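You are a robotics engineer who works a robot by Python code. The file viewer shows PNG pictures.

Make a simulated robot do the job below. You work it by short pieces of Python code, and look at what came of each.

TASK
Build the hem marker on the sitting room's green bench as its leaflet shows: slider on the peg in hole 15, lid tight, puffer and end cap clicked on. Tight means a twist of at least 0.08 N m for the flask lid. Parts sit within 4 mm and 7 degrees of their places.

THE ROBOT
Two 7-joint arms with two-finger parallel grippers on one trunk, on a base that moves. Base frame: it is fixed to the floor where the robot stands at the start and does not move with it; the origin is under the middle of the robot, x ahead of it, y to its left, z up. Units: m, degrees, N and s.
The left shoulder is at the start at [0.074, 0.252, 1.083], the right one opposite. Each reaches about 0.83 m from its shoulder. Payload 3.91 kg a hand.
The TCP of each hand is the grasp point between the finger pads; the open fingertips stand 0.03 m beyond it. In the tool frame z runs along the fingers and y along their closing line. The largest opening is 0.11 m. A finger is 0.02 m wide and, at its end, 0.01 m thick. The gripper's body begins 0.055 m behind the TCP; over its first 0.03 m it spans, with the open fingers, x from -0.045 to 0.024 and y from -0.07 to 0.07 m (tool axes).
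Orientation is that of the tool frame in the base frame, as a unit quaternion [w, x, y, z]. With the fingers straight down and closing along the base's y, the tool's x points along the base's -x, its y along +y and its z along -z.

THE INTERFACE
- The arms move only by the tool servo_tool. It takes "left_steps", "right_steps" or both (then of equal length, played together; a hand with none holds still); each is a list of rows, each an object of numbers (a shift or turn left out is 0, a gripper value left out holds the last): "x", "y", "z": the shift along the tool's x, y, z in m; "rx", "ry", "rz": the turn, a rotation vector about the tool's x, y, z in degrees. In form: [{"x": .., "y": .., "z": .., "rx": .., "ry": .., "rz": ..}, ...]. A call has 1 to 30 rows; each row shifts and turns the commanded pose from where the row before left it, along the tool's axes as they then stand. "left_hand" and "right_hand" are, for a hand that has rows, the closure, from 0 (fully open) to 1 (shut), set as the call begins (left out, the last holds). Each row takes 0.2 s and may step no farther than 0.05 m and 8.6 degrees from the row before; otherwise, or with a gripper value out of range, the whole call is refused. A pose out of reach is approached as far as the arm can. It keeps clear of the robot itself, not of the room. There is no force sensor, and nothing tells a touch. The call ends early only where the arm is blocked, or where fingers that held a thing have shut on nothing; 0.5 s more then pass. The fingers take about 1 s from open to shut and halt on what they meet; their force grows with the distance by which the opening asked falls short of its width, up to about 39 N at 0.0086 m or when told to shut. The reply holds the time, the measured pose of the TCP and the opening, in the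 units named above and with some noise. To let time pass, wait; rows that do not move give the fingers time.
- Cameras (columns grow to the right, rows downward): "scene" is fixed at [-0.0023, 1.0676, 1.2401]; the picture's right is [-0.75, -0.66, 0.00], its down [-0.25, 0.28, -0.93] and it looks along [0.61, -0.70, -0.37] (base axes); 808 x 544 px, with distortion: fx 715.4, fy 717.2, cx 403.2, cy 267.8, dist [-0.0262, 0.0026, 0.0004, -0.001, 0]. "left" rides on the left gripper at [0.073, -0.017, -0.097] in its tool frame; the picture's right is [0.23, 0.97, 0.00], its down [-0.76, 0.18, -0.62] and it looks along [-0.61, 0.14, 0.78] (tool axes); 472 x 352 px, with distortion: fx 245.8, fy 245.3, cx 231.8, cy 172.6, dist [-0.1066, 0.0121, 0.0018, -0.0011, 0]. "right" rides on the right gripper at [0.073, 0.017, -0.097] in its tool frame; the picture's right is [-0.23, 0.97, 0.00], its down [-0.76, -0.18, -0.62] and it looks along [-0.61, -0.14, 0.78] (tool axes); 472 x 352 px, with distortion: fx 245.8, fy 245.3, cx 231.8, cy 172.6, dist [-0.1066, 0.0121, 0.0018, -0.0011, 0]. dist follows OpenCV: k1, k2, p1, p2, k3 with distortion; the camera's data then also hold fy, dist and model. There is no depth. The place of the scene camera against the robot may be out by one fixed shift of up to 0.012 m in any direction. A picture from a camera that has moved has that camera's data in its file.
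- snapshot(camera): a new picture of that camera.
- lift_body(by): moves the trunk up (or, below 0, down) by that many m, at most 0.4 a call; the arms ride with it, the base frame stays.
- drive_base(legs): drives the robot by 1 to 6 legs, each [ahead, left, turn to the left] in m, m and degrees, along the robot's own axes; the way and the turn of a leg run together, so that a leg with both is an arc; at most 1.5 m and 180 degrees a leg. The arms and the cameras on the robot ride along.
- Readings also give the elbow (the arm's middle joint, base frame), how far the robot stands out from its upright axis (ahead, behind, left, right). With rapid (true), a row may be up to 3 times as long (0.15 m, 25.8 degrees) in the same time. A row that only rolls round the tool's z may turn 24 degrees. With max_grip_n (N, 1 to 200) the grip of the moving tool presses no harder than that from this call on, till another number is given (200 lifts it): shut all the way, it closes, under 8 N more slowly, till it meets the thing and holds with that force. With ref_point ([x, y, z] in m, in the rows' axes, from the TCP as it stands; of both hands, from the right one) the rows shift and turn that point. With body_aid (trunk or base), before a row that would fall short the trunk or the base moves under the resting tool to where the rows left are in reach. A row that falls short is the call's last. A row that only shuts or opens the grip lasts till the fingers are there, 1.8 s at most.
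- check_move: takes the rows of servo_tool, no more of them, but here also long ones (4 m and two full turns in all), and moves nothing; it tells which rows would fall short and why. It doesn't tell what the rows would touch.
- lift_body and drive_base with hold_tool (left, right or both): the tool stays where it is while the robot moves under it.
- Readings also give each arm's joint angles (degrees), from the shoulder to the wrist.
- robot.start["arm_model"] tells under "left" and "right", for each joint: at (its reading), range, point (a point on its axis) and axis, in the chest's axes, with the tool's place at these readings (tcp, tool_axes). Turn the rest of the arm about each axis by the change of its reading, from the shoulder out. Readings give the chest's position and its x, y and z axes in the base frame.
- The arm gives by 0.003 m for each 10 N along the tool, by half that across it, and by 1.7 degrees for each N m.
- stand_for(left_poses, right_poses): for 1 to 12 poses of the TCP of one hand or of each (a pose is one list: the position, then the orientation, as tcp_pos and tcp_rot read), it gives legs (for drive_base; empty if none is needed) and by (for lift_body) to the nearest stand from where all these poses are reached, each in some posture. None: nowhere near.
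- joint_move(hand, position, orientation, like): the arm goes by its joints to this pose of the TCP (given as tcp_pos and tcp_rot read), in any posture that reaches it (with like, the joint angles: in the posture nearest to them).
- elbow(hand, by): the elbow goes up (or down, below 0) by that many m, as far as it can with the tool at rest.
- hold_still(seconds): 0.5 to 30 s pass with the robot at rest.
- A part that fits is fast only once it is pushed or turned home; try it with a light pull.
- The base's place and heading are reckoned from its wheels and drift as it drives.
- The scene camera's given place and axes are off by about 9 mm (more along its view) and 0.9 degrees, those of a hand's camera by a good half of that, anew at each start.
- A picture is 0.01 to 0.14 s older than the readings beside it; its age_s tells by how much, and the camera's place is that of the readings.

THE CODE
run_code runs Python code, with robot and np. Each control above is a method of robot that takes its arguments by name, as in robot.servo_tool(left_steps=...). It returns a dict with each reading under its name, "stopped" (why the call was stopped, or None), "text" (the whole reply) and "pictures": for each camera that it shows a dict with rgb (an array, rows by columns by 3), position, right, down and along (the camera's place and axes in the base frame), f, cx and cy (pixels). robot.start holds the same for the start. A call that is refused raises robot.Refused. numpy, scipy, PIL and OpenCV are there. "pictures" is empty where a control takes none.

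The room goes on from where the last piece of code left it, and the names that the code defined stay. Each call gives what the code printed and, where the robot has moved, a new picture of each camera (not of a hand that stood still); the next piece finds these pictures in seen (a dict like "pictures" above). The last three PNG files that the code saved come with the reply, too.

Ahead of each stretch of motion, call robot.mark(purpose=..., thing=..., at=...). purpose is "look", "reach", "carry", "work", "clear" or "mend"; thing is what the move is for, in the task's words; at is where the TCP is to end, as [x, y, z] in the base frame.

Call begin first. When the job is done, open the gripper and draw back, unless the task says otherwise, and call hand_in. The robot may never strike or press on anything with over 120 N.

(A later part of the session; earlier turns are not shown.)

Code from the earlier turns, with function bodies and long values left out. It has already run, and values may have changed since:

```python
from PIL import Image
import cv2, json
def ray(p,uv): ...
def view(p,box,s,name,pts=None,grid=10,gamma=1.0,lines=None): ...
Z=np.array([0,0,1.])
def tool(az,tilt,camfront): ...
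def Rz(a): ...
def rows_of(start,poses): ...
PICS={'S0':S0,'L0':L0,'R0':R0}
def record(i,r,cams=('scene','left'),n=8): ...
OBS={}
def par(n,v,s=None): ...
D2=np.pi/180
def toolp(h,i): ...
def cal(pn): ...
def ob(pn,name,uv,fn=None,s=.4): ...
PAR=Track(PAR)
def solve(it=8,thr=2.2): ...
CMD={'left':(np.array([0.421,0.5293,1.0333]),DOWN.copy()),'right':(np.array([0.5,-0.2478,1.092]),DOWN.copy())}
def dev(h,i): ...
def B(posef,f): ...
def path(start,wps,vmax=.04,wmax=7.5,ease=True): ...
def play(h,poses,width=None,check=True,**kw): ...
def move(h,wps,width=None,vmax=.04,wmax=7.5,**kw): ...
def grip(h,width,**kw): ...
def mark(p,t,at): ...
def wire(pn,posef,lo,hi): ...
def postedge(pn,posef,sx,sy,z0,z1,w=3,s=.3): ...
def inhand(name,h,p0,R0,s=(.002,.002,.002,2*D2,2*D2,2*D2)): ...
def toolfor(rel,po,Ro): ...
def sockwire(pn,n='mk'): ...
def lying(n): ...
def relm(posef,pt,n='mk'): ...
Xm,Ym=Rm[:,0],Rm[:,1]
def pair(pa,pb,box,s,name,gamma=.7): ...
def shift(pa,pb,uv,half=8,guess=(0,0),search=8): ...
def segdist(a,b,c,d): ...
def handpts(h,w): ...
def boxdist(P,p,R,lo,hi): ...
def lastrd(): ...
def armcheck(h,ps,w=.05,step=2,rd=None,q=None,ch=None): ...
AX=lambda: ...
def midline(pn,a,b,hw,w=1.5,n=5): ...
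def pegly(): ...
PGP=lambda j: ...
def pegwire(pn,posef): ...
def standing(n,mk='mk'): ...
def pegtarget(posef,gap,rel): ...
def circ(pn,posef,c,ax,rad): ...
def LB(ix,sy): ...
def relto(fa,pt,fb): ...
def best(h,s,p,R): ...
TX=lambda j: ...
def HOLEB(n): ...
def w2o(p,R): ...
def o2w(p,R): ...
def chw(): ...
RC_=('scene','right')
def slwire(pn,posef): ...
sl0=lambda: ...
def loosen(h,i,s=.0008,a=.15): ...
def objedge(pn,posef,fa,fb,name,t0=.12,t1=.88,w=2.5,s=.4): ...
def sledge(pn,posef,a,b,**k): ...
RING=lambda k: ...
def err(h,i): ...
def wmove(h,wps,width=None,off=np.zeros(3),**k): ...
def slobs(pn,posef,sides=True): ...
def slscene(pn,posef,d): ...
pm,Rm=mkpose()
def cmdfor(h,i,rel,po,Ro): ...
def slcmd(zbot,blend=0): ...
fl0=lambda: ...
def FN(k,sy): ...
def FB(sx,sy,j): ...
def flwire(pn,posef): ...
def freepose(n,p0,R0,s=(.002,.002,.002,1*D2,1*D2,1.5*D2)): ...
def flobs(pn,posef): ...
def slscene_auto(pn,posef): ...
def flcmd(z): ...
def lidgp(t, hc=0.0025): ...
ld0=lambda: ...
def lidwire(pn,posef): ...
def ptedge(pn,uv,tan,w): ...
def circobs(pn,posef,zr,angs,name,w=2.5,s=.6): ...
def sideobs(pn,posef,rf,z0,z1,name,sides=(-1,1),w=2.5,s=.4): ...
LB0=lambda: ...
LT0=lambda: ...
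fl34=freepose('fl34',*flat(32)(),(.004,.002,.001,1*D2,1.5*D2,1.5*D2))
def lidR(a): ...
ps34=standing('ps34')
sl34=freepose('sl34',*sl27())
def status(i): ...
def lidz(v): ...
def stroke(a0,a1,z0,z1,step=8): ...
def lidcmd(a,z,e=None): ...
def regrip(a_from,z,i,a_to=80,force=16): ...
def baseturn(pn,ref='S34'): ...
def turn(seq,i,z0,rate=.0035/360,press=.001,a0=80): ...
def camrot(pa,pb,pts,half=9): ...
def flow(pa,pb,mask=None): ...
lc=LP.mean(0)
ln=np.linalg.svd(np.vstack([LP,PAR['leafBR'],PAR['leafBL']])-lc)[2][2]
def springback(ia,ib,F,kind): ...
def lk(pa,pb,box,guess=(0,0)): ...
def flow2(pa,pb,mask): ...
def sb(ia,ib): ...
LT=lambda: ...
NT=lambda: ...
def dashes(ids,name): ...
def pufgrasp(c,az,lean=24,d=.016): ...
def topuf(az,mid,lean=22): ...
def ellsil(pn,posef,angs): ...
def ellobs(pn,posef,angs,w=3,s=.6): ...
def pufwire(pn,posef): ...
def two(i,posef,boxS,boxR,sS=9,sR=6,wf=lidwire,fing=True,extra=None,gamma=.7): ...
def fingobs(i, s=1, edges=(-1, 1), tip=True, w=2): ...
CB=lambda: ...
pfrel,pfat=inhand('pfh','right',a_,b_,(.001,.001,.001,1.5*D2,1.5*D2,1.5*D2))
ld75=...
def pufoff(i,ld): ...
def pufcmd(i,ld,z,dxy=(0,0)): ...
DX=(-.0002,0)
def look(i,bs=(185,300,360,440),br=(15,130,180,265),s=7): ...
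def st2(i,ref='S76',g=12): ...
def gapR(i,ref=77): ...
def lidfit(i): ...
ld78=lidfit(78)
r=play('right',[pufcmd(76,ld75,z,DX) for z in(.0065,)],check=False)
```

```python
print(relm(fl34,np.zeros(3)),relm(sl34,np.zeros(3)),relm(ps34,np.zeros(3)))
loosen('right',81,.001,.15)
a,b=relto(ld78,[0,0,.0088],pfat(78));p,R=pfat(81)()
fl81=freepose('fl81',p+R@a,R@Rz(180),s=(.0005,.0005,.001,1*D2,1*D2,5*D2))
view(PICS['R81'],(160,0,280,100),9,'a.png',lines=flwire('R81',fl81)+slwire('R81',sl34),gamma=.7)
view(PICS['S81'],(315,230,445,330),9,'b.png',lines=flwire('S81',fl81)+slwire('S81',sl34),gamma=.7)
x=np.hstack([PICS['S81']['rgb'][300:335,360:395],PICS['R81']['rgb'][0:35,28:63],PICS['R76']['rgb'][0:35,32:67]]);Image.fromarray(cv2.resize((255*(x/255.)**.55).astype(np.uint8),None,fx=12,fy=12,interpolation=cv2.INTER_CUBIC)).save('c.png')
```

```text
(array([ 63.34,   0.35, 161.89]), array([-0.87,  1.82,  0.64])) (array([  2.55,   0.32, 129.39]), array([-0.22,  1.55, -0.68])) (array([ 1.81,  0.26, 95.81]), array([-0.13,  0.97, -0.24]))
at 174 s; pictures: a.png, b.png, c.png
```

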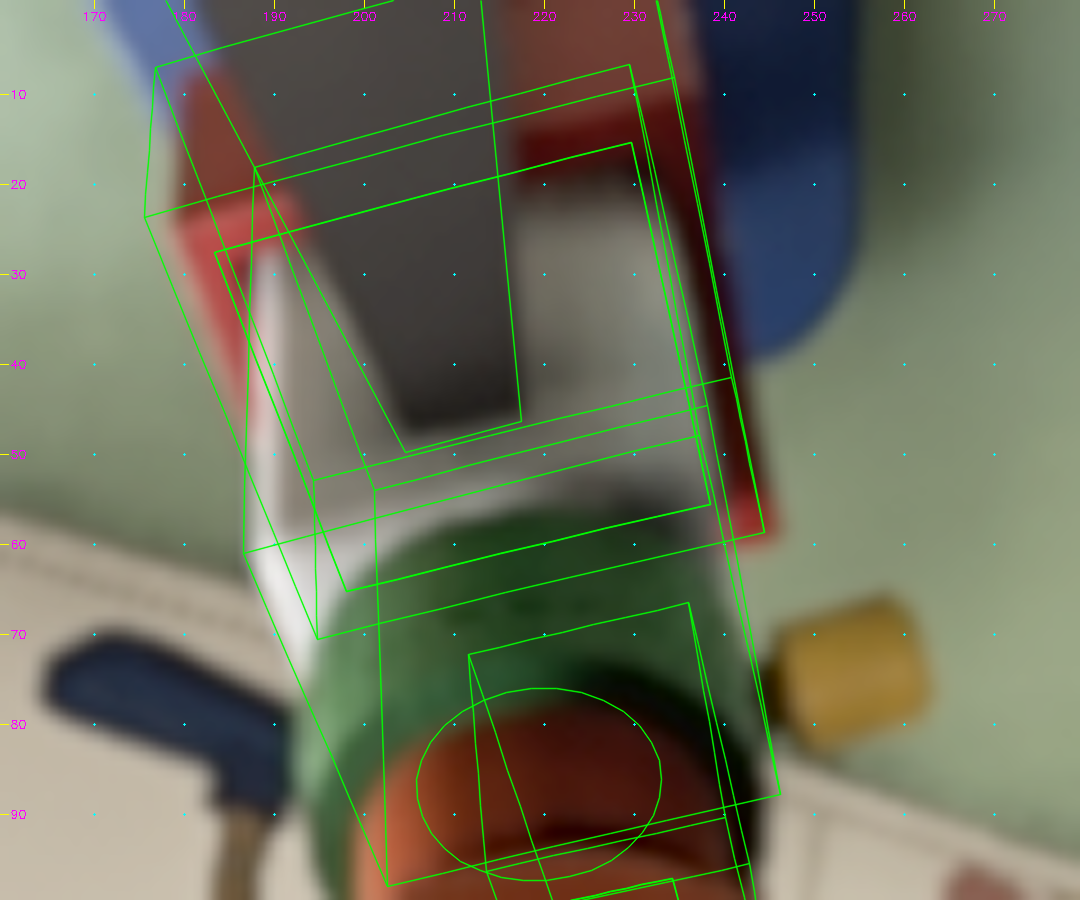

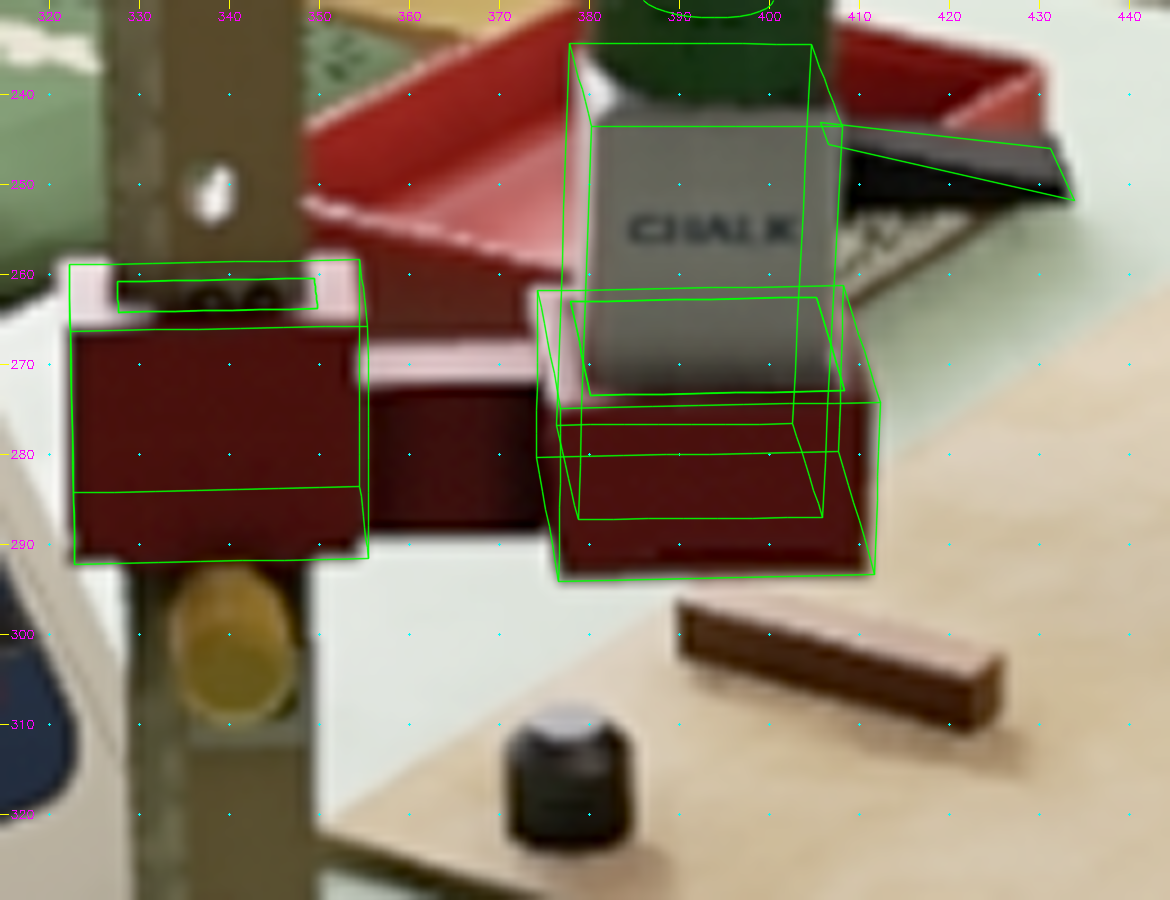

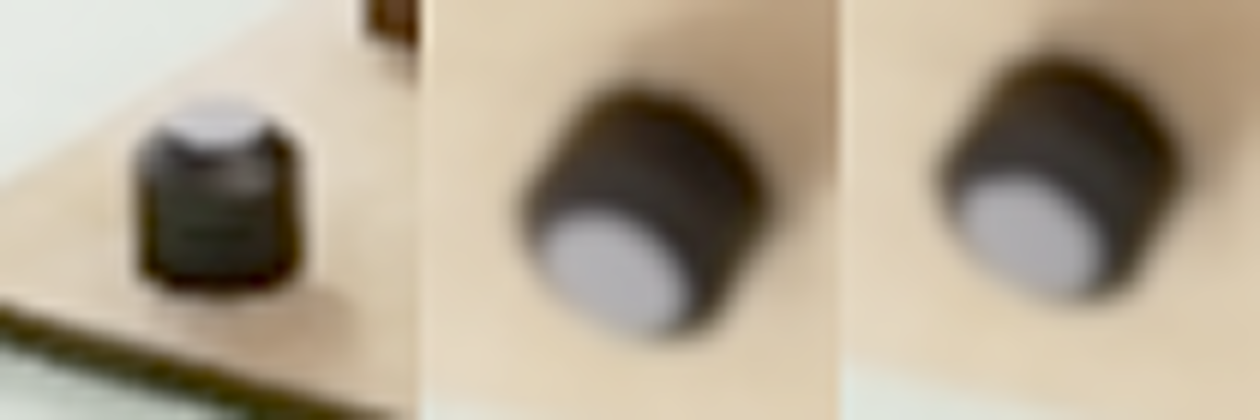

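```python
par('cp',[.0098,.0145,.006,.0195],[.001,.002,.001,.002])  # r, side height, top radius, height
cp0=freepose('cp0',[.6413,.3909,.767],np.eye(3),s=(.005,.005,.001,.1*D2,.1*D2,.01*D2))
def capwire(pn,posef):
    d=PAR['cp'];return sum([circ(pn,posef,[0,0,z],2,rr) for z,rr in[(0,d[0]),(d[1],d[0]),(d[3],d[2])]],[])
CT=B(cp0,lambda:[0,0,PAR['cp'][3]])
ob('S81','cpt',(360+214/12-.5,300+124/12-.5),CT,.4);ob('R81','cpt',(28+(616-420)/12-.5,272/12-.5),CT,.5);ob('R76','cpt',(32+(1030-840)/12-.5,235/12-.5),CT,.5)
CPB=lambda:(0,PAR['cp'][0])
solve(thr=4)
for it in range(2):
    sideobs('S81',cp0,lambda:PAR['cp'][0],.002,.012,'cps',w=2,s=.4);circobs('S81',cp0,CPB,[-40,0,40],'cpb',2)
    sideobs('R81',cp0,lambda:PAR['cp'][0],.002,.012,'cps',w=2,s=.4);circobs('R81',cp0,CPB,[-40,0,40],'cpb',2)
    solve(thr=4)
print(PAR['cp'],cp0()[0],PAR['leafBR'],PAR['leafBL'])
two(81,cp0,(355,295,400,335),(22,0,72,40),wf=capwire,sS=12,sR=12,fing=False)
o,d=ray(cal('S81'),(251,141));LTR=o+d*((lc-o)@ln)/(d@ln);print(LTR)
lu=PAR['leafBL']-PAR['leafBR'];lv=LTR-PAR['leafBR'];LPTS=np.array([PAR['leafBR']+a*lu+b*lv for a in np.linspace(0,1,50) for b in np.linspace(0,1,40)])
from scipy.spatial import cKDTree
LK=cKDTree(LPTS)
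def clear(ps,w):
    HP=handpts('right',w);o=[]
    for p,R in ps:
        W=p+HP@R.T;o.append([LK.query(W)[0].min(),boxdist(W,pm,Rm,(-.02,-.022,.09),(.112,.022,.17)),np.linalg.norm(W-(pm+Rm@[.0655,-.001,.205]),axis=1).min()-.021,boxdist(W,pm,Rm,(-.012,-.005,0),(.012,.005,.268))])
    print('leaflet/flask/bulb/post mm');print(np.round(np.array(o).T*1000).astype(int))
```

```text
chi2 430.1 n 1009
chi2 432.1 n 1023
chi2 432.0 n 1023
[0.0103 0.0145 0.006  0.0186] [0.6415 0.3911 0.7676] [0.654  0.4506 0.7649] [0.5897 0.8643 0.7649]
[0.8056 0.4668 1.0213]
at 174 s; pictures: a.png, b.png
```

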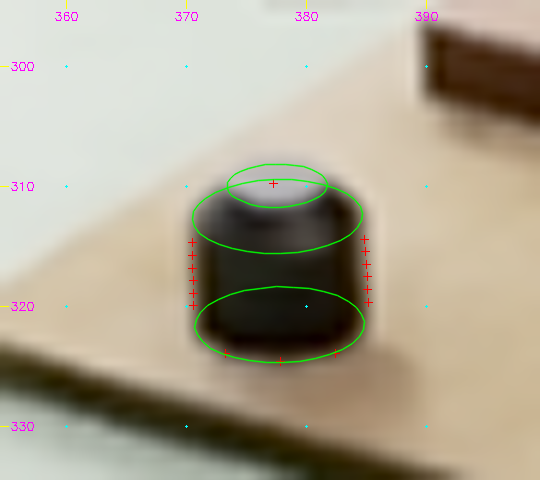

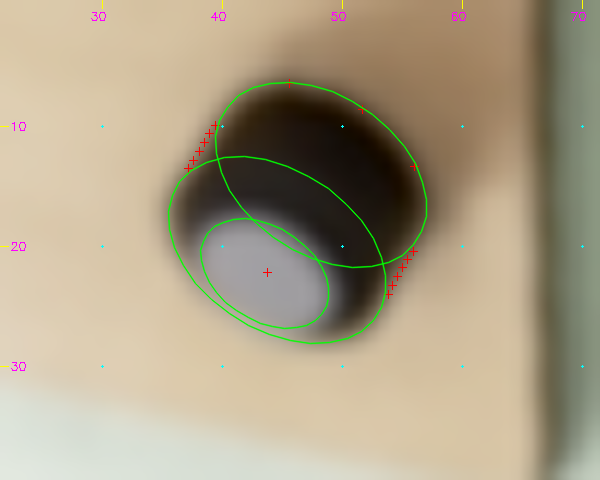

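```python
CREL=(np.array([.0049,0,.034]),tool(0,18,False).T)
def capgrasp(az): return toolfor(CREL,cp0()[0],Rz(az))
p,R=ld75();dn=cmdfor('right',76,pfrel(),p+R@[-.0002,.0007,PAR['ld'][1]+.002],R@Rz(181.5))
p0,R0=o2w(*dn)
for az in(65,):
    pg_,Rg_=capgrasp(az)
    wp=[(p0-R0[:,2]*.025,R0,.025),(p0-R0[:,2]*.055+Xm*.012+Ym*.004,R0,.03),(p0+Z*.04+Xm*.04+Ym*.085,tool(54,20,False),.04),(pg_-Rg_[:,2]*.14-Ym*.012,tool(az-3,18,False),.045),(pg_-Rg_[:,2]*.035,Rg_,.03)]
    ps=path(dn,[w2o(w[0],w[1])+tuple(w[2:]) for w in wp]);print(len(ps))
    W=[o2w(*x) for x in ps]+[(pg_,Rg_)]
    armcheck('right',W,.058,2,ch=chw());clear(W,.058)
    print(robot.check_move(right_steps=rows_of(CMD['right'],[dn]+ps+[w2o(pg_,Rg_)]))['text'])
```

```text
14
0 [0.478 0.517 1.044] [143  31 -93 110  88 -85  76] 0.0 elb [0.58 0.19 1.2 ] fore-post 0.208 hand-post 0.047 low 1.012
2 [0.462 0.489 1.082] [148  33 -90 113  93 -89  78] 0.0 elb [0.58 0.17 1.22] fore-post 0.257 hand-post 0.078 low 1.051
4 [0.514 0.436 1.073] [146  45 -89 116  96 -90  64] 0.0 elb [0.6  0.11 1.19] fore-post 0.262 hand-post 0.091 low 1.042
6 [0.564 0.39  1.029] [142  57 -92 120  93 -86  51] 0.0 elb [0.6  0.04 1.16] fore-post 0.267 hand-post 0.133 low 0.997
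8 [0.604 0.357 0.954] [134  66 -96 121  86 -78  40] 0.0 elb [ 0.6  -0.    1.12] fore-post 0.276 hand-post 0.169 low 0.923
10 [0.624 0.356 0.897] [ 128   67 -100  118   81  -71   35] 0.0 elb [ 0.6 -0.   1.1] fore-post 0.276 hand-post 0.176 low 0.865
12 [0.634 0.369 0.846] [ 123   64 -103  113   77  -64   34] 0.0 elb [0.61 0.01 1.08] fore-post 0.267 hand-post 0.167 low 0.814
14 [0.639 0.386 0.801] [ 118   60 -104  108   73  -59   34] 0.0 elb [0.61 0.04 1.07] fore-post 0.253 hand-post 0.154 low 0.770
leaflet/flask/bulb/post mm
[[236 256 273 257 230 206 179 154 136 122 108  96  81  72  50]
 [ 29  51  68  64  61  67  84 110 118 124 130 132 128 125 125]
 [  6  15  32  26  37  59  91 111 126 138 146 151 152 151 162]
 [ 47  60  78  82  91 109 133 154 169 174 176 174 167 161 153]]
every row is in reach
at 174 s; pictures: scene
```

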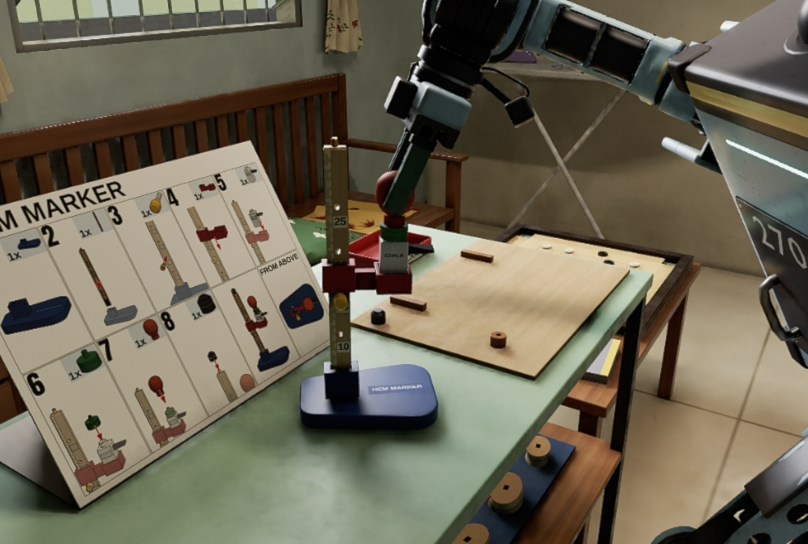

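```python
play('right',[dn],check=False)
mark('clear','puffer',w2o(wp[1][0],R0)[0])
grip('right',.058)
mark('reach','end cap',w2o(pg_,Rg_)[0])
r=play('right',ps);record(82,r,RC_,12);dev('right',82);loosen('right',82,.001,.15)
print('chalk',lk('S76','S82',(384,255,404,263)),'nozzle',lk('S76','S82',(422,245,437,258)),'cup',lk('S76','S82',(402,280,414,297)),'top',lk('S76','S82',(322,133,348,152)),baseturn('S82'))
two(82,cp0,(335,250,425,340),(160,40,300,160),wf=capwire,sS=8,sR=6)
pair('S80','S82',(290,120,460,440),3,'c.png')
```

```text
tcp-cmd mm [ 1.7  0.1 -0.7] deg [-0.12  0.04 -0.15] | cam [ 2.9 -0.7 -2.1] [-0.18 -0.09 -0.15] | w 0.0579 q [121.7, 62.5, -102.7, 111.7, 75.7, -63.5, 33.7] stopped None
chalk (array([ 0.21, -0.05]), np.float64(0.988)) nozzle (array([0.  , 0.02]), np.float64(0.961)) cup (array([ 0.23, -0.07]), np.float64(0.998)) top (array([ 0.53, -0.05]), np.float64(0.989)) (np.float64(-0.2), np.float64(0.4))
at 178 s; pictures: scene, right, a.png, b.png, c.png
```

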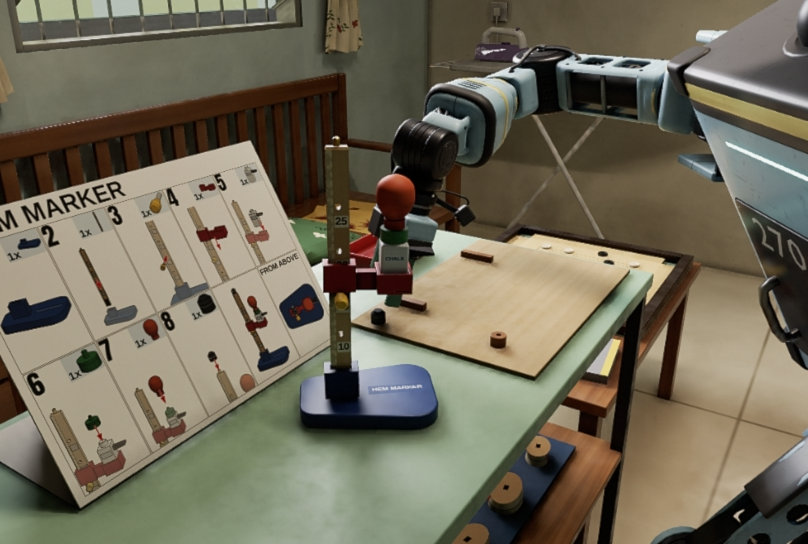

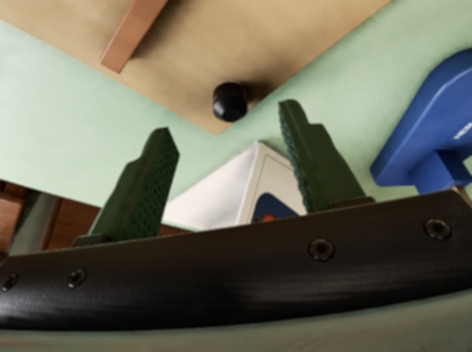

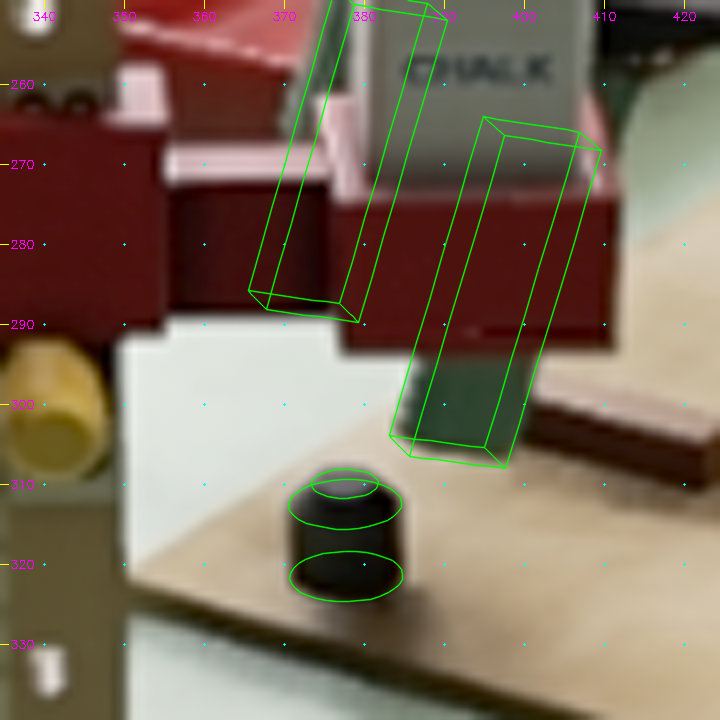

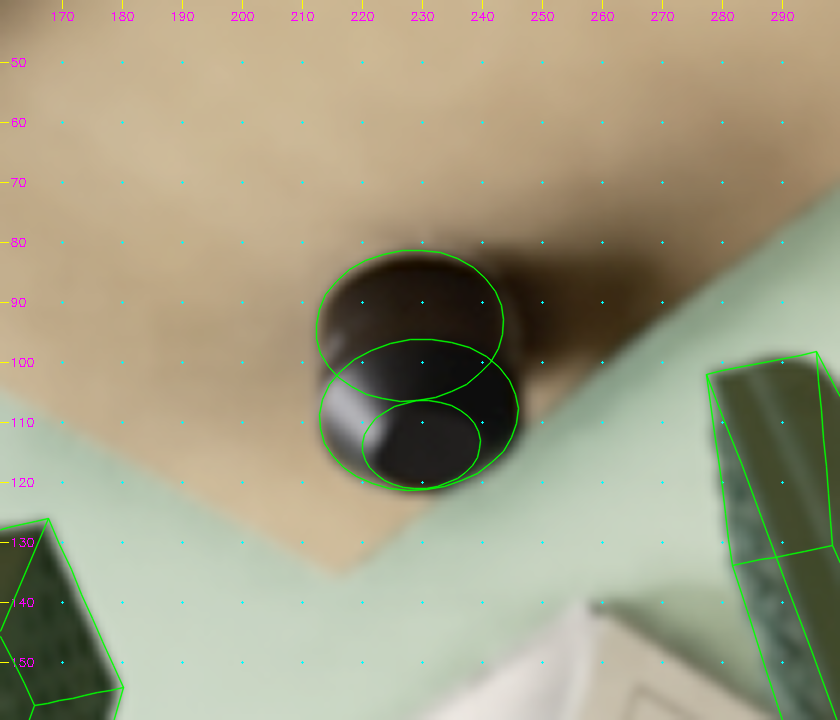

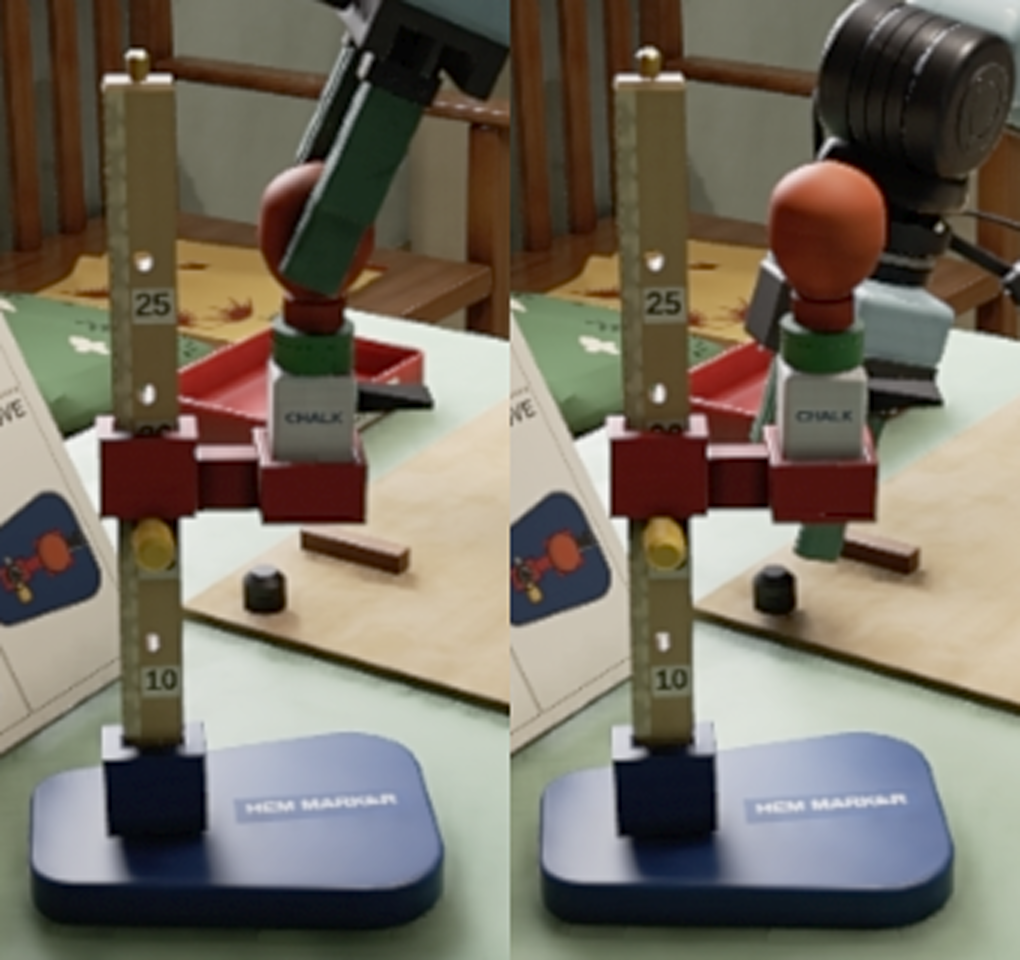

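```python
CPS=lambda:(PAR['cp'][1],PAR['cp'][0])
for it in range(2):
    circobs('R82',cp0,CPB,[-25,0,25,50,75],'cpb',2.5);circobs('R82',cp0,CPS,[115,140,220,245],'cpu',2.5)
    solve(thr=4)
print(PAR['cp'],PAR['nright82'],relto(cp0,[0,0,0],lambda:toolp('right',82))[0],err('right',82)[0])
cg=cmdfor('right',82,CREL,cp0()[0],Rz(65));print(rows_of(CMD['right'],[cg]))
mark('reach','end cap',cg[0])
r=move('right',[(cg[0]-cg[1][:,2]*.016,cg[1],.016),(cg[0],cg[1],.012)],.034);record(83,r,RC_,10);dev('right',83);loosen('right',83,.001,.15)
circobs('R83',cp0,CPB,[-25,0,25,50,75],'cpb',3);circobs('R83',cp0,CPS,[115,140,220,245],'cpu',3);solve(thr=4)
e=relto(cp0,[0,0,0],lambda:toolp('right',83))[0]-CREL[0];print(e)
two(83,cp0,(345,280,415,345),(160,60,300,180),wf=capwire,sS=10,sR=6)
if abs(e).max()<.0016:
    r=play('right',[CMD['right']],0.0,check=False,max_grip_n=36);record(84,r,RC_,10);dev('right',84);loosen('right',84,.001,.15)
    two(84,cp0,(345,280,415,345),(160,60,300,180),wf=capwire,sS=10,sR=6)
```

```text
chi2 433.4 n 1032
chi2 433.8 n 1032
[0.0103 0.0144 0.006  0.0186] [ 0.     -0.0002 -0.0002  0.      0.     -0.    ] [0.0047 0.0027 0.0672] [ 0.0024 -0.0004 -0.0016]
[{'x': -7.824304659788793e-05, 'y': 0.0025892076195165423, 'z': 0.03319160068084516, 'rx': -0.12864563082700864, 'ry': -0.1245107734683824, 'rz': -0.1145890362340665}]
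tcp-cmd mm [ 2.1 -0.1 -0.3] deg [-0.29 -0.04  0.11] | cam [ 1.1 -1.8 -2.4] [-0.37  0.07  0.21] | w 0.0341 q [118.0, 60.0, -103.3, 108.5, 73.1, -60.2, 33.8] stopped None
chi2 435.7 n 1041
[ 0.     -0.0003  0.0009]
tcp-cmd mm [ 1.9 -0.2 -0.3] deg [-0.36 -0.04 -0.31] | cam [ 1.6 -1.7 -1.3] [-0.35  0.   -0.22] | w 0.0209 q [117.9, 60.0, -103.2, 108.6, 72.9, -60.3, 34.5] stopped None
at 180 s; pictures: scene, right, a.png, b.png
```

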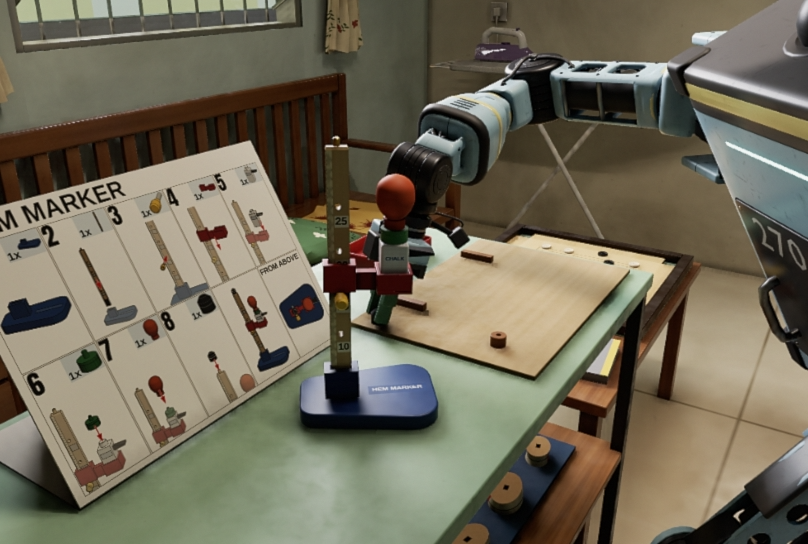

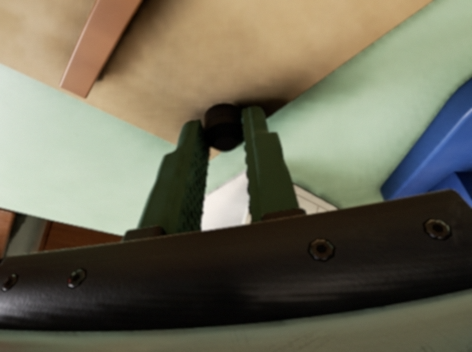

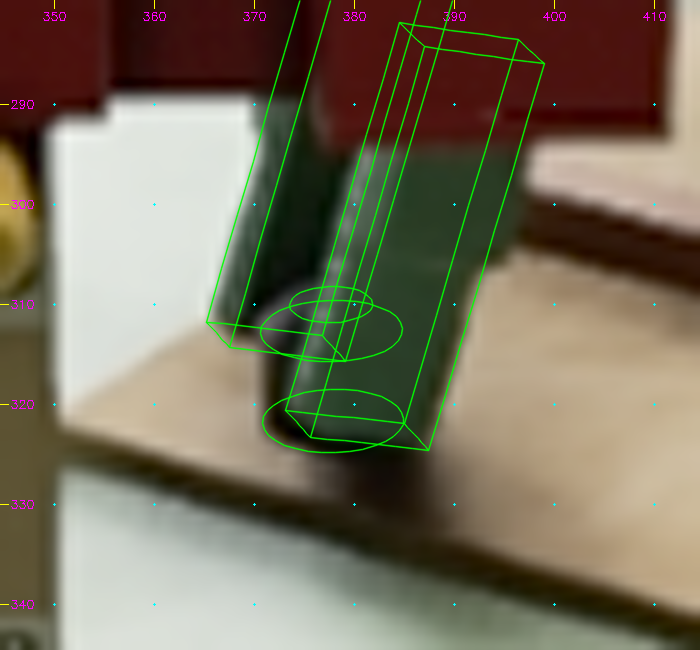

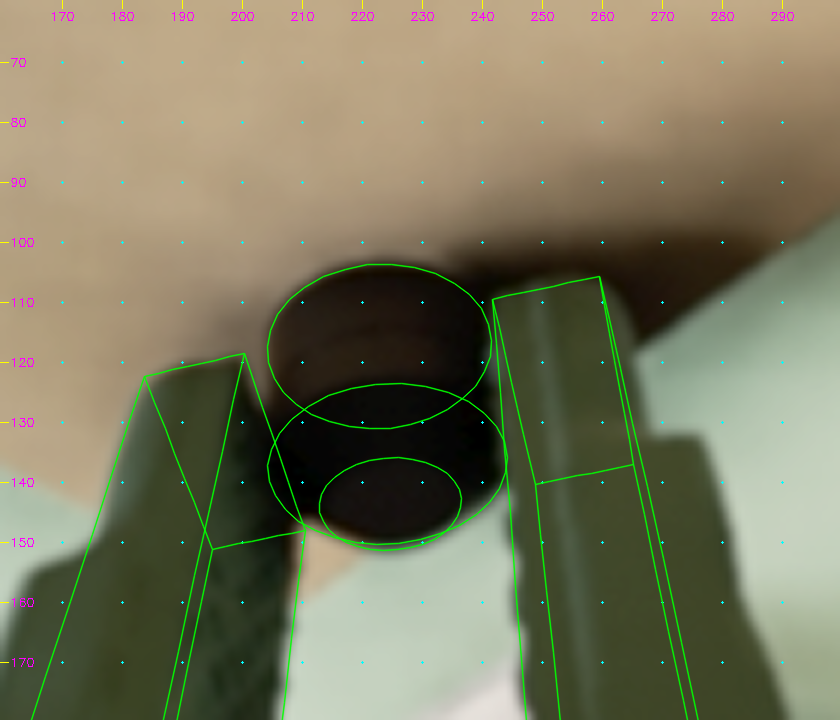

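```python
a_,b_=relto(cp0,[0,0,0],lambda:toolp('right',83));b_=b_@Rz(65);a_[1]=0;print(a_,b_,PAR['topf'])
cprel,cpat=inhand('cph','right',a_,b_,(.0007,.0004,.0007,1*D2,1*D2,1*D2))
ps85=standing('ps85');PAR['ps85'][:]=PAR['ps34']
ZT=.162
def capcmd(i,z,dxy=(0,0),az=14,ps=None):
    p,R=(ps or ps85)();return cmdfor('right',i,cprel(),p+R@[dxy[0],dxy[1],ZT+z],R@Rz(180+az))
pt_,Rt_=o2w(*capcmd(83,.009+.017));p0,R0=o2w(*CMD['right']);print(pt_)
wp=[(p0+Z*.035,R0,.028),(p0+[-.015,.012,.19],R0,.048),(pt_+Z*.008+Ym*.075+Xm*.018,Rt_,.045),(pt_+Z*.012+Ym*.022+Xm*.004,Rt_,.032),(pt_,Rt_,.018)]
ps=path(CMD['right'],[w2o(w[0],w[1])+tuple(w[2:]) for w in wp]);print(len(ps))
W=[o2w(*x) for x in ps+[capcmd(83,-.005)]]
armcheck('right',W,.021,2,ch=chw());clear(W,.021)
t=robot.check_move(right_steps=rows_of(CMD['right'],ps+[capcmd(83,-.005)]))['text'];print(t)
```

```text
[0.0049 0.     0.0349] [[-0.952  -0.0055 -0.3062]
 [-0.0055  1.     -0.001 ]
 [ 0.3062  0.0007 -0.952 ]] [-0.0003  0.0013  0.1617]
[0.5234 0.5623 1.1331]
14
0 [0.636 0.386 0.815] [ 119   60 -103  109   74  -61   34] 0.0 elb [0.61 0.03 1.07] fore-post 0.252 hand-post 0.152 low 0.784
2 [0.634 0.388 0.884] [126  61 -99 112  81 -69  33] 0.0 elb [0.61 0.03 1.09] fore-post 0.250 hand-post 0.150 low 0.852
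4 [0.624 0.396 0.977] [135  59 -94 111  90 -79  32] 0.0 elb [0.61 0.04 1.13] fore-post 0.252 hand-post 0.139 low 0.945
6 [0.607 0.422 1.058] [142  52 -90 105  96 -87  35] 0.0 elb [0.6  0.07 1.16] fore-post 0.264 hand-post 0.117 low 1.026
8 [0.581 0.473 1.127] [147  40 -88  94 100 -93  38] 0.0 elb [0.59 0.13 1.2 ] fore-post 0.275 hand-post 0.079 low 1.096
10 [0.55  0.525 1.144] [148  30 -88  85 100 -93  41] 0.0 elb [0.57 0.18 1.22] fore-post 0.265 hand-post 0.044 low 1.112
12 [0.526 0.559 1.138] [148  24 -88  82 100 -92  43] 0.0 elb [0.56 0.22 1.22] fore-post 0.250 hand-post 0.031 low 1.107
14 [0.524 0.563 1.102] [145  25 -90  86  97 -88  46] 0.0 elb [0.56 0.22 1.21] fore-post 0.216 hand-post 0.001 low 1.070
leaflet/flask/bulb/post mm
[[ 52  60  72  90 112 133 157 184 207 223 235 245 248 247 231]
 [121 119 116 111 116 129 120 121 127 130 129 130 123 118  87]
 [153 141 129 116 108 109 114 101  95  90  84  84  80  77  52]
 [152 152 150 145 139 129 115 105  77  57  39  32  25  20   1]]
every row is in reach
at 180 s; pictures: scene
```

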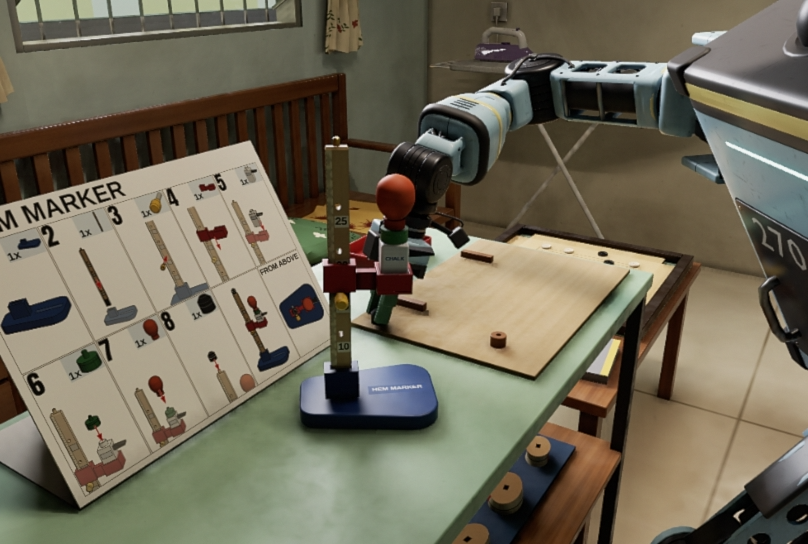

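```python
mark('carry','end cap',capcmd(83,0)[0])
r=play('right',ps);record(85,r,RC_,12);dev('right',85);loosen('right',85,.001,.15)
par('stud',[.0035,.009,.162],[.0005,.001,.0007])
print(PAR['pd'])
def topwire(pn,posef):
    d=PAR['stud'];return circ(pn,posef,[0,0,d[2]],2,d[0])+circ(pn,posef,[0,0,d[2]+d[1]],2,d[0])+wire(pn,posef,(-PAR['pd'][0],-PAR['pd'][1],.06),(PAR['pd'][0],PAR['pd'][1],d[2]))
two(85,cpat(85),(305,85,375,170),(180,40,280,160),wf=capwire,sS=10,sR=7,extra=lambda pn:topwire(pn,ps85))
look(85,(85,170,305,370),(50,135,190,265),10)
```

```text
tcp-cmd mm [ 2.3 -3.3 -1.7] deg [ 0.06 -0.1   0.16] | cam [ 2.1 -3.4 -2.8] [-0.09  0.01  0.03] | w 0.0206 q [147.0, 24.2, -88.9, 82.7, 99.1, -90.6, 43.7] stopped None
[ 0.0119  0.0049 -0.1292 -0.0956  0.1595]
at 183 s; pictures: scene, right, a.png, b.png, c.png
```

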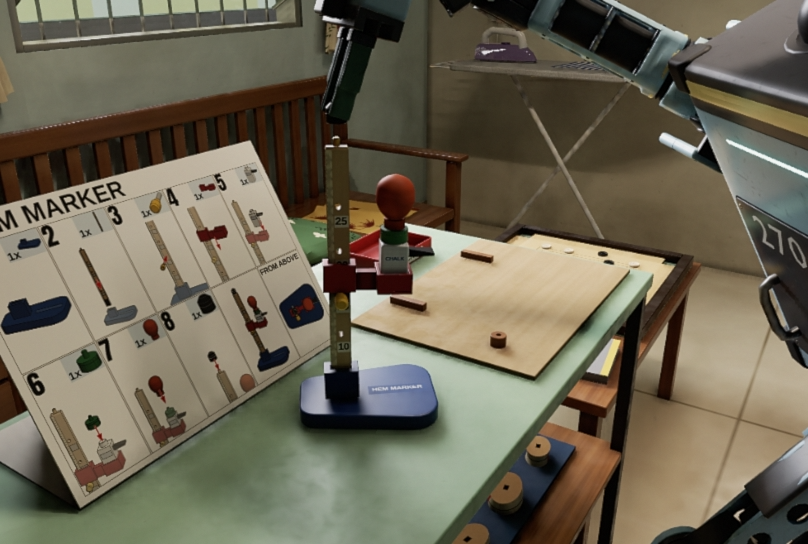

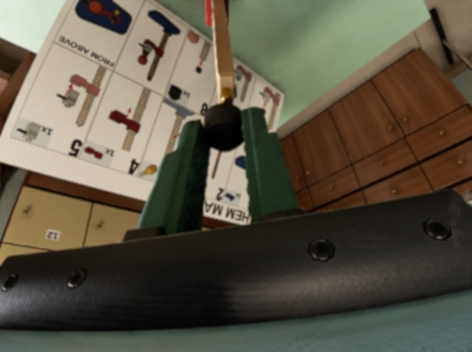

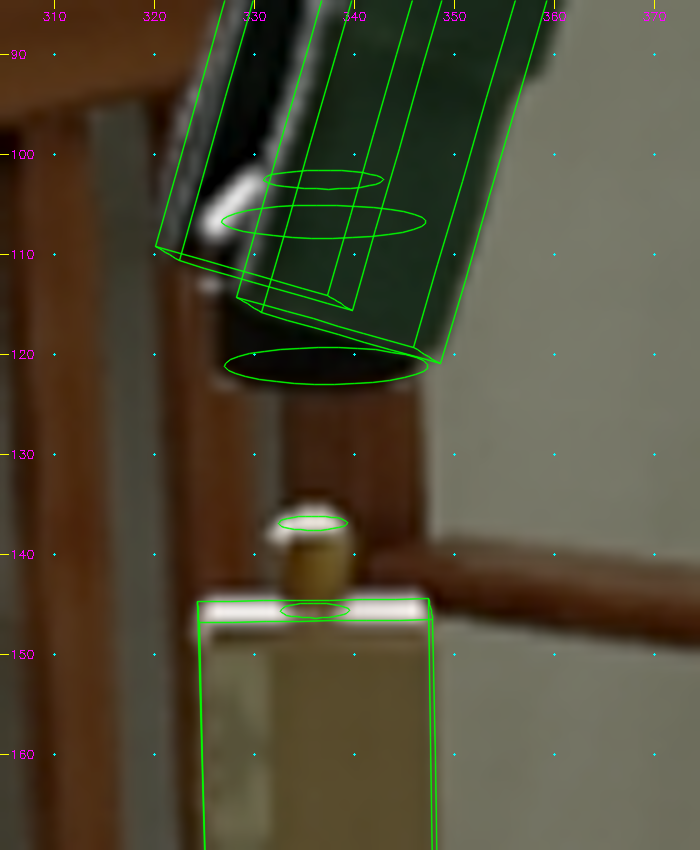

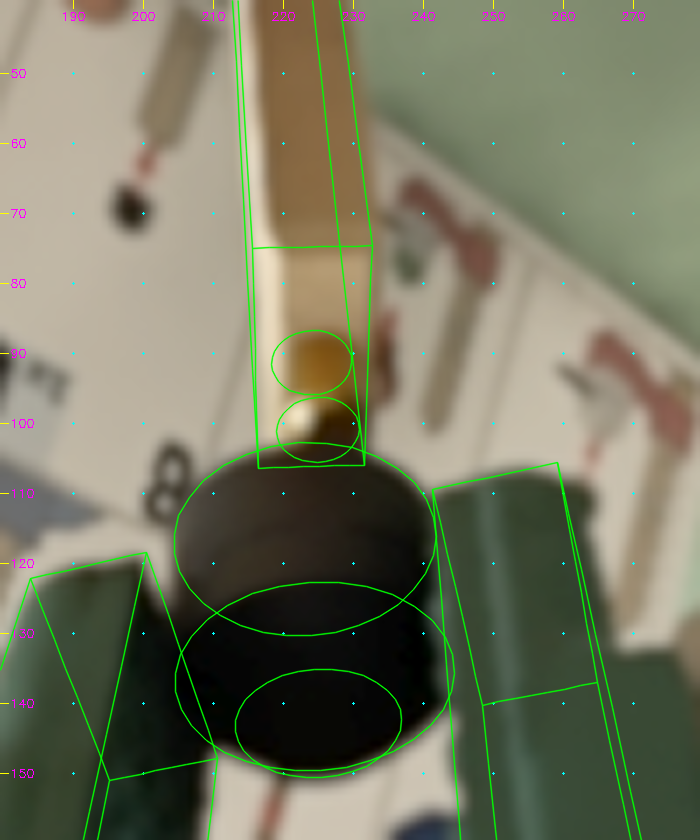

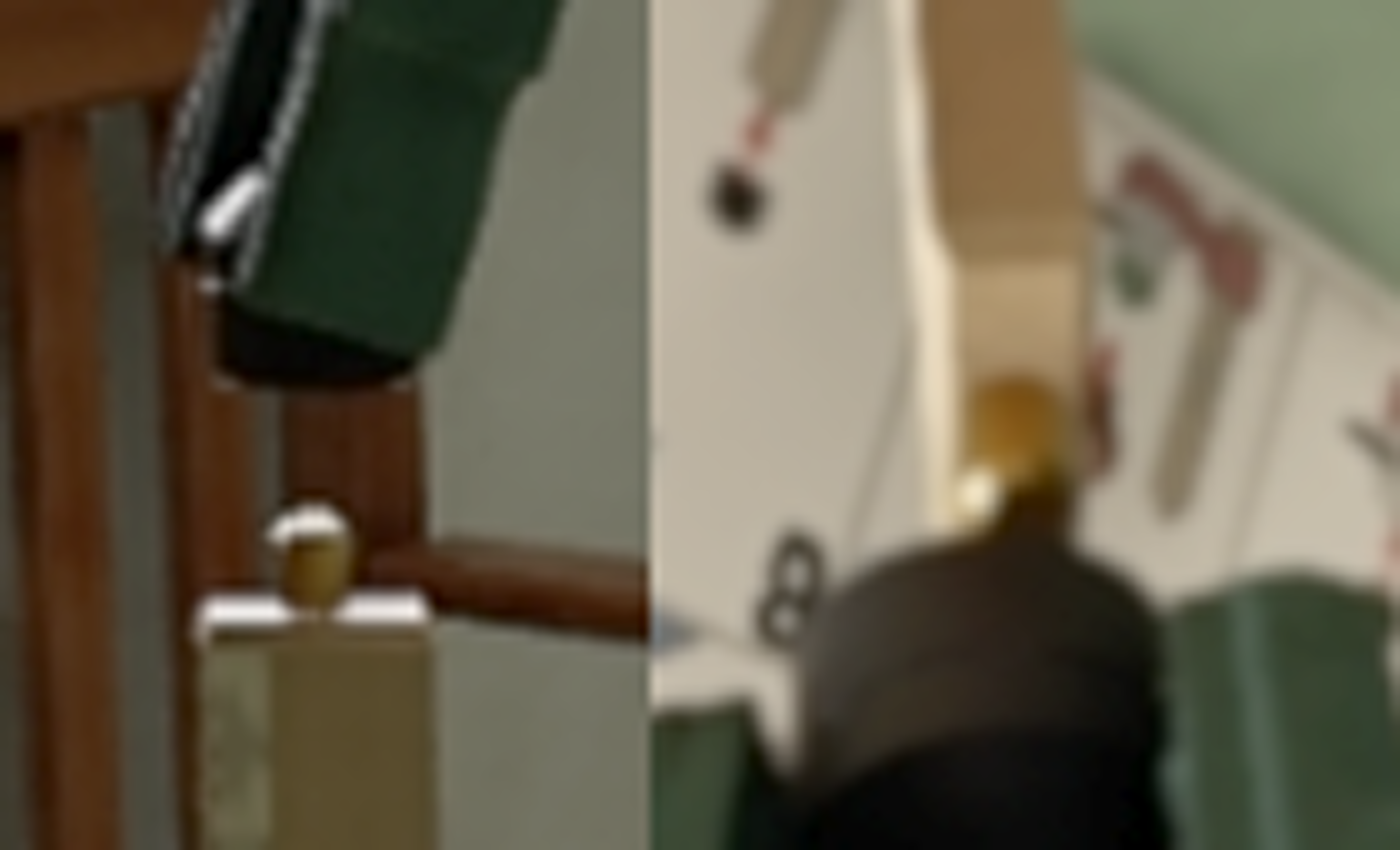

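```python
P=cpat(85)
for it in range(2):
    for sx,sy in[(-1,1),(1,-1)]:
        postedge('S85',ps85,sx,sy,-.08,-.03,2);postedge('S85',ps85,sx,sy,.06,.15,2)
    postedge('R85',ps85,1,-1,.11,.158,2.5,.4)
    ob('S85','studtop',(335.6,136.6),B(ps85,lambda:[0,0,PAR['stud'][2]+PAR['stud'][1]]),.4)
    ob('R85','topedge',(224.9,75.4),B(ps85,lambda:[PAR['pd'][0]-.0005,0,PAR['stud'][2]]),.7)
    ob('R85','studbase',(225.5,91.8),B(ps85,lambda:[0,0,PAR['stud'][2]]),.6)
    circobs('S85',P,CPB,[-55,-35,-15,5,25,45],'cpb',1.5,.5);sideobs('S85',P,lambda:PAR['cp'][0],.0005,.006,'cps',sides=(-1,),w=1.5,s=.3)
    circobs('R85',P,CPB,[-60,-45,-32,35,50,65,80],'cpb',2,.5);circobs('R85',P,CPS,[140,220,240],'cpu',2)
    solve(thr=3.5)
def capoff(i,ps=None):
    a,b=relto(cpat(i),[0,0,0],ps or ps85);print('cap bottom rel post top mm',np.round((a-[0,0,PAR['stud'][2]])*1000,2),'tilt',np.round(np.degrees(b[:2,2]),2))
capoff(85);print(relm(ps85,np.array([0,0,.162])),PAR['stud'],PAR['cph'],PAR['nright85'])
two(85,cpat(85),(305,85,375,170),(180,40,280,160),wf=capwire,sS=10,sR=7,extra=lambda pn:topwire(pn,ps85),fing=False)
```

```text
chi2 456.9 n 1075
  big ('S75', 'cs-1') (np.float64(3.5), np.float64(0.46))
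  big ellS75 (np.float64(3.6), '')
chi2 470.6 n 1075
  big ('S75', 'cs-1') (np.float64(3.5), np.float64(0.46))
  big ('R85', 'cpb50') [3.8]
  big ellS75 (np.float64(3.6), '')
cap bottom rel post top mm [ 1.1   2.96 23.6 ] tilt [0.11 0.16]
(array([  4.51,  -0.06, 257.87]), array([0.01, 0.95, 0.03])) [0.0035 0.009  0.1624] [ 0.0001 -0.0002 -0.      0.0016  0.0035 -0.0005] [ 0.0006  0.0005 -0.0006  0.0003  0.0001 -0.0001]
at 183 s; pictures: a.png, b.png
```

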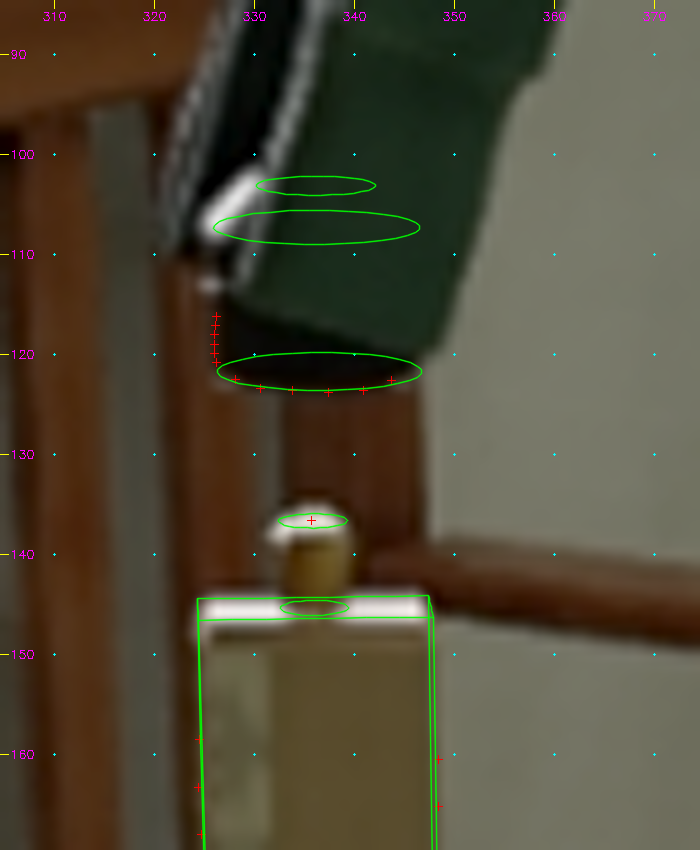

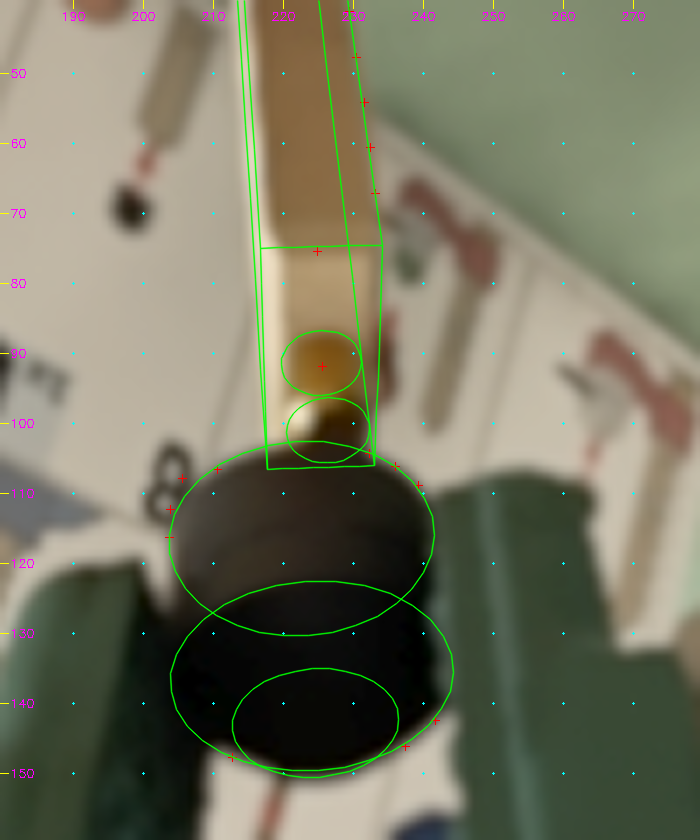

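```python
for k in[('R85','cpb50'),('R85','cpb65')]: OBS.pop(k)
solve(thr=4);ZT=PAR['stud'][2]
r=play('right',[capcmd(85,.017),capcmd(85,.0125)],check=False);record(86,r,RC_,12);dev('right',86);loosen('right',86,.001,.15)
P=cpat(86)
s_=shift('R85','R86',(225,74),8,(-2,14));print(s_)
ob('R86','topedge',(224.9+s_[0],75.4+s_[1]),B(ps85,lambda:[PAR['pd'][0]-.0005,0,PAR['stud'][2]]),.7)
for it in range(2):
    postedge('R86',ps85,1,-1,.11,.158,2.5,.4)
    circobs('S86',P,CPB,[-55,-40,40,55],'cpb',1.5,.5);sideobs('S86',P,lambda:PAR['cp'][0],.0005,.006,'cps',sides=(-1,),w=1.5,s=.3)
    solve(thr=4)
capoff(86);print('hand',lk('S85','S86',(321,92,356,118),shift('S85','S86',(335,104),12,(0,11))[:2]),'post',lk('S85','S86',(322,142,350,152)))
two(86,cpat(86),(305,85,375,170),(180,40,280,160),wf=capwire,sS=10,sR=7,extra=lambda pn:topwire(pn,ps85),fing=False)
look(86,(85,170,305,370),(50,135,190,265),10)
```

```text
chi2 451.4 n 1073
tcp-cmd mm [ 3.6 -2.6 -0. ] deg [ 0.02  0.2  -0.3 ] | cam [ 4.2 -2.2 -2.6] [-0.2   0.18 -0.29] | w 0.0206 q [145.9, 23.9, -89.1, 82.8, 98.7, -90.0, 44.0] stopped None
(-5.3, 9.3, 0.984)
chi2 480.2 n 1083
  big ('R86', 'pe1-10.11') (np.float64(5.1), np.float64(-0.58))
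chi2 453.8 n 1083
cap bottom rel post top mm [-0.36 -0.62 13.37] tilt [-0.55 -0.  ]
hand (array([-1.14, 10.97]), np.float64(0.988)) post (array([-0.02, -0.03]), np.float64(0.997))
at 184 s; pictures: scene, right, a.png, b.png, c.png
```

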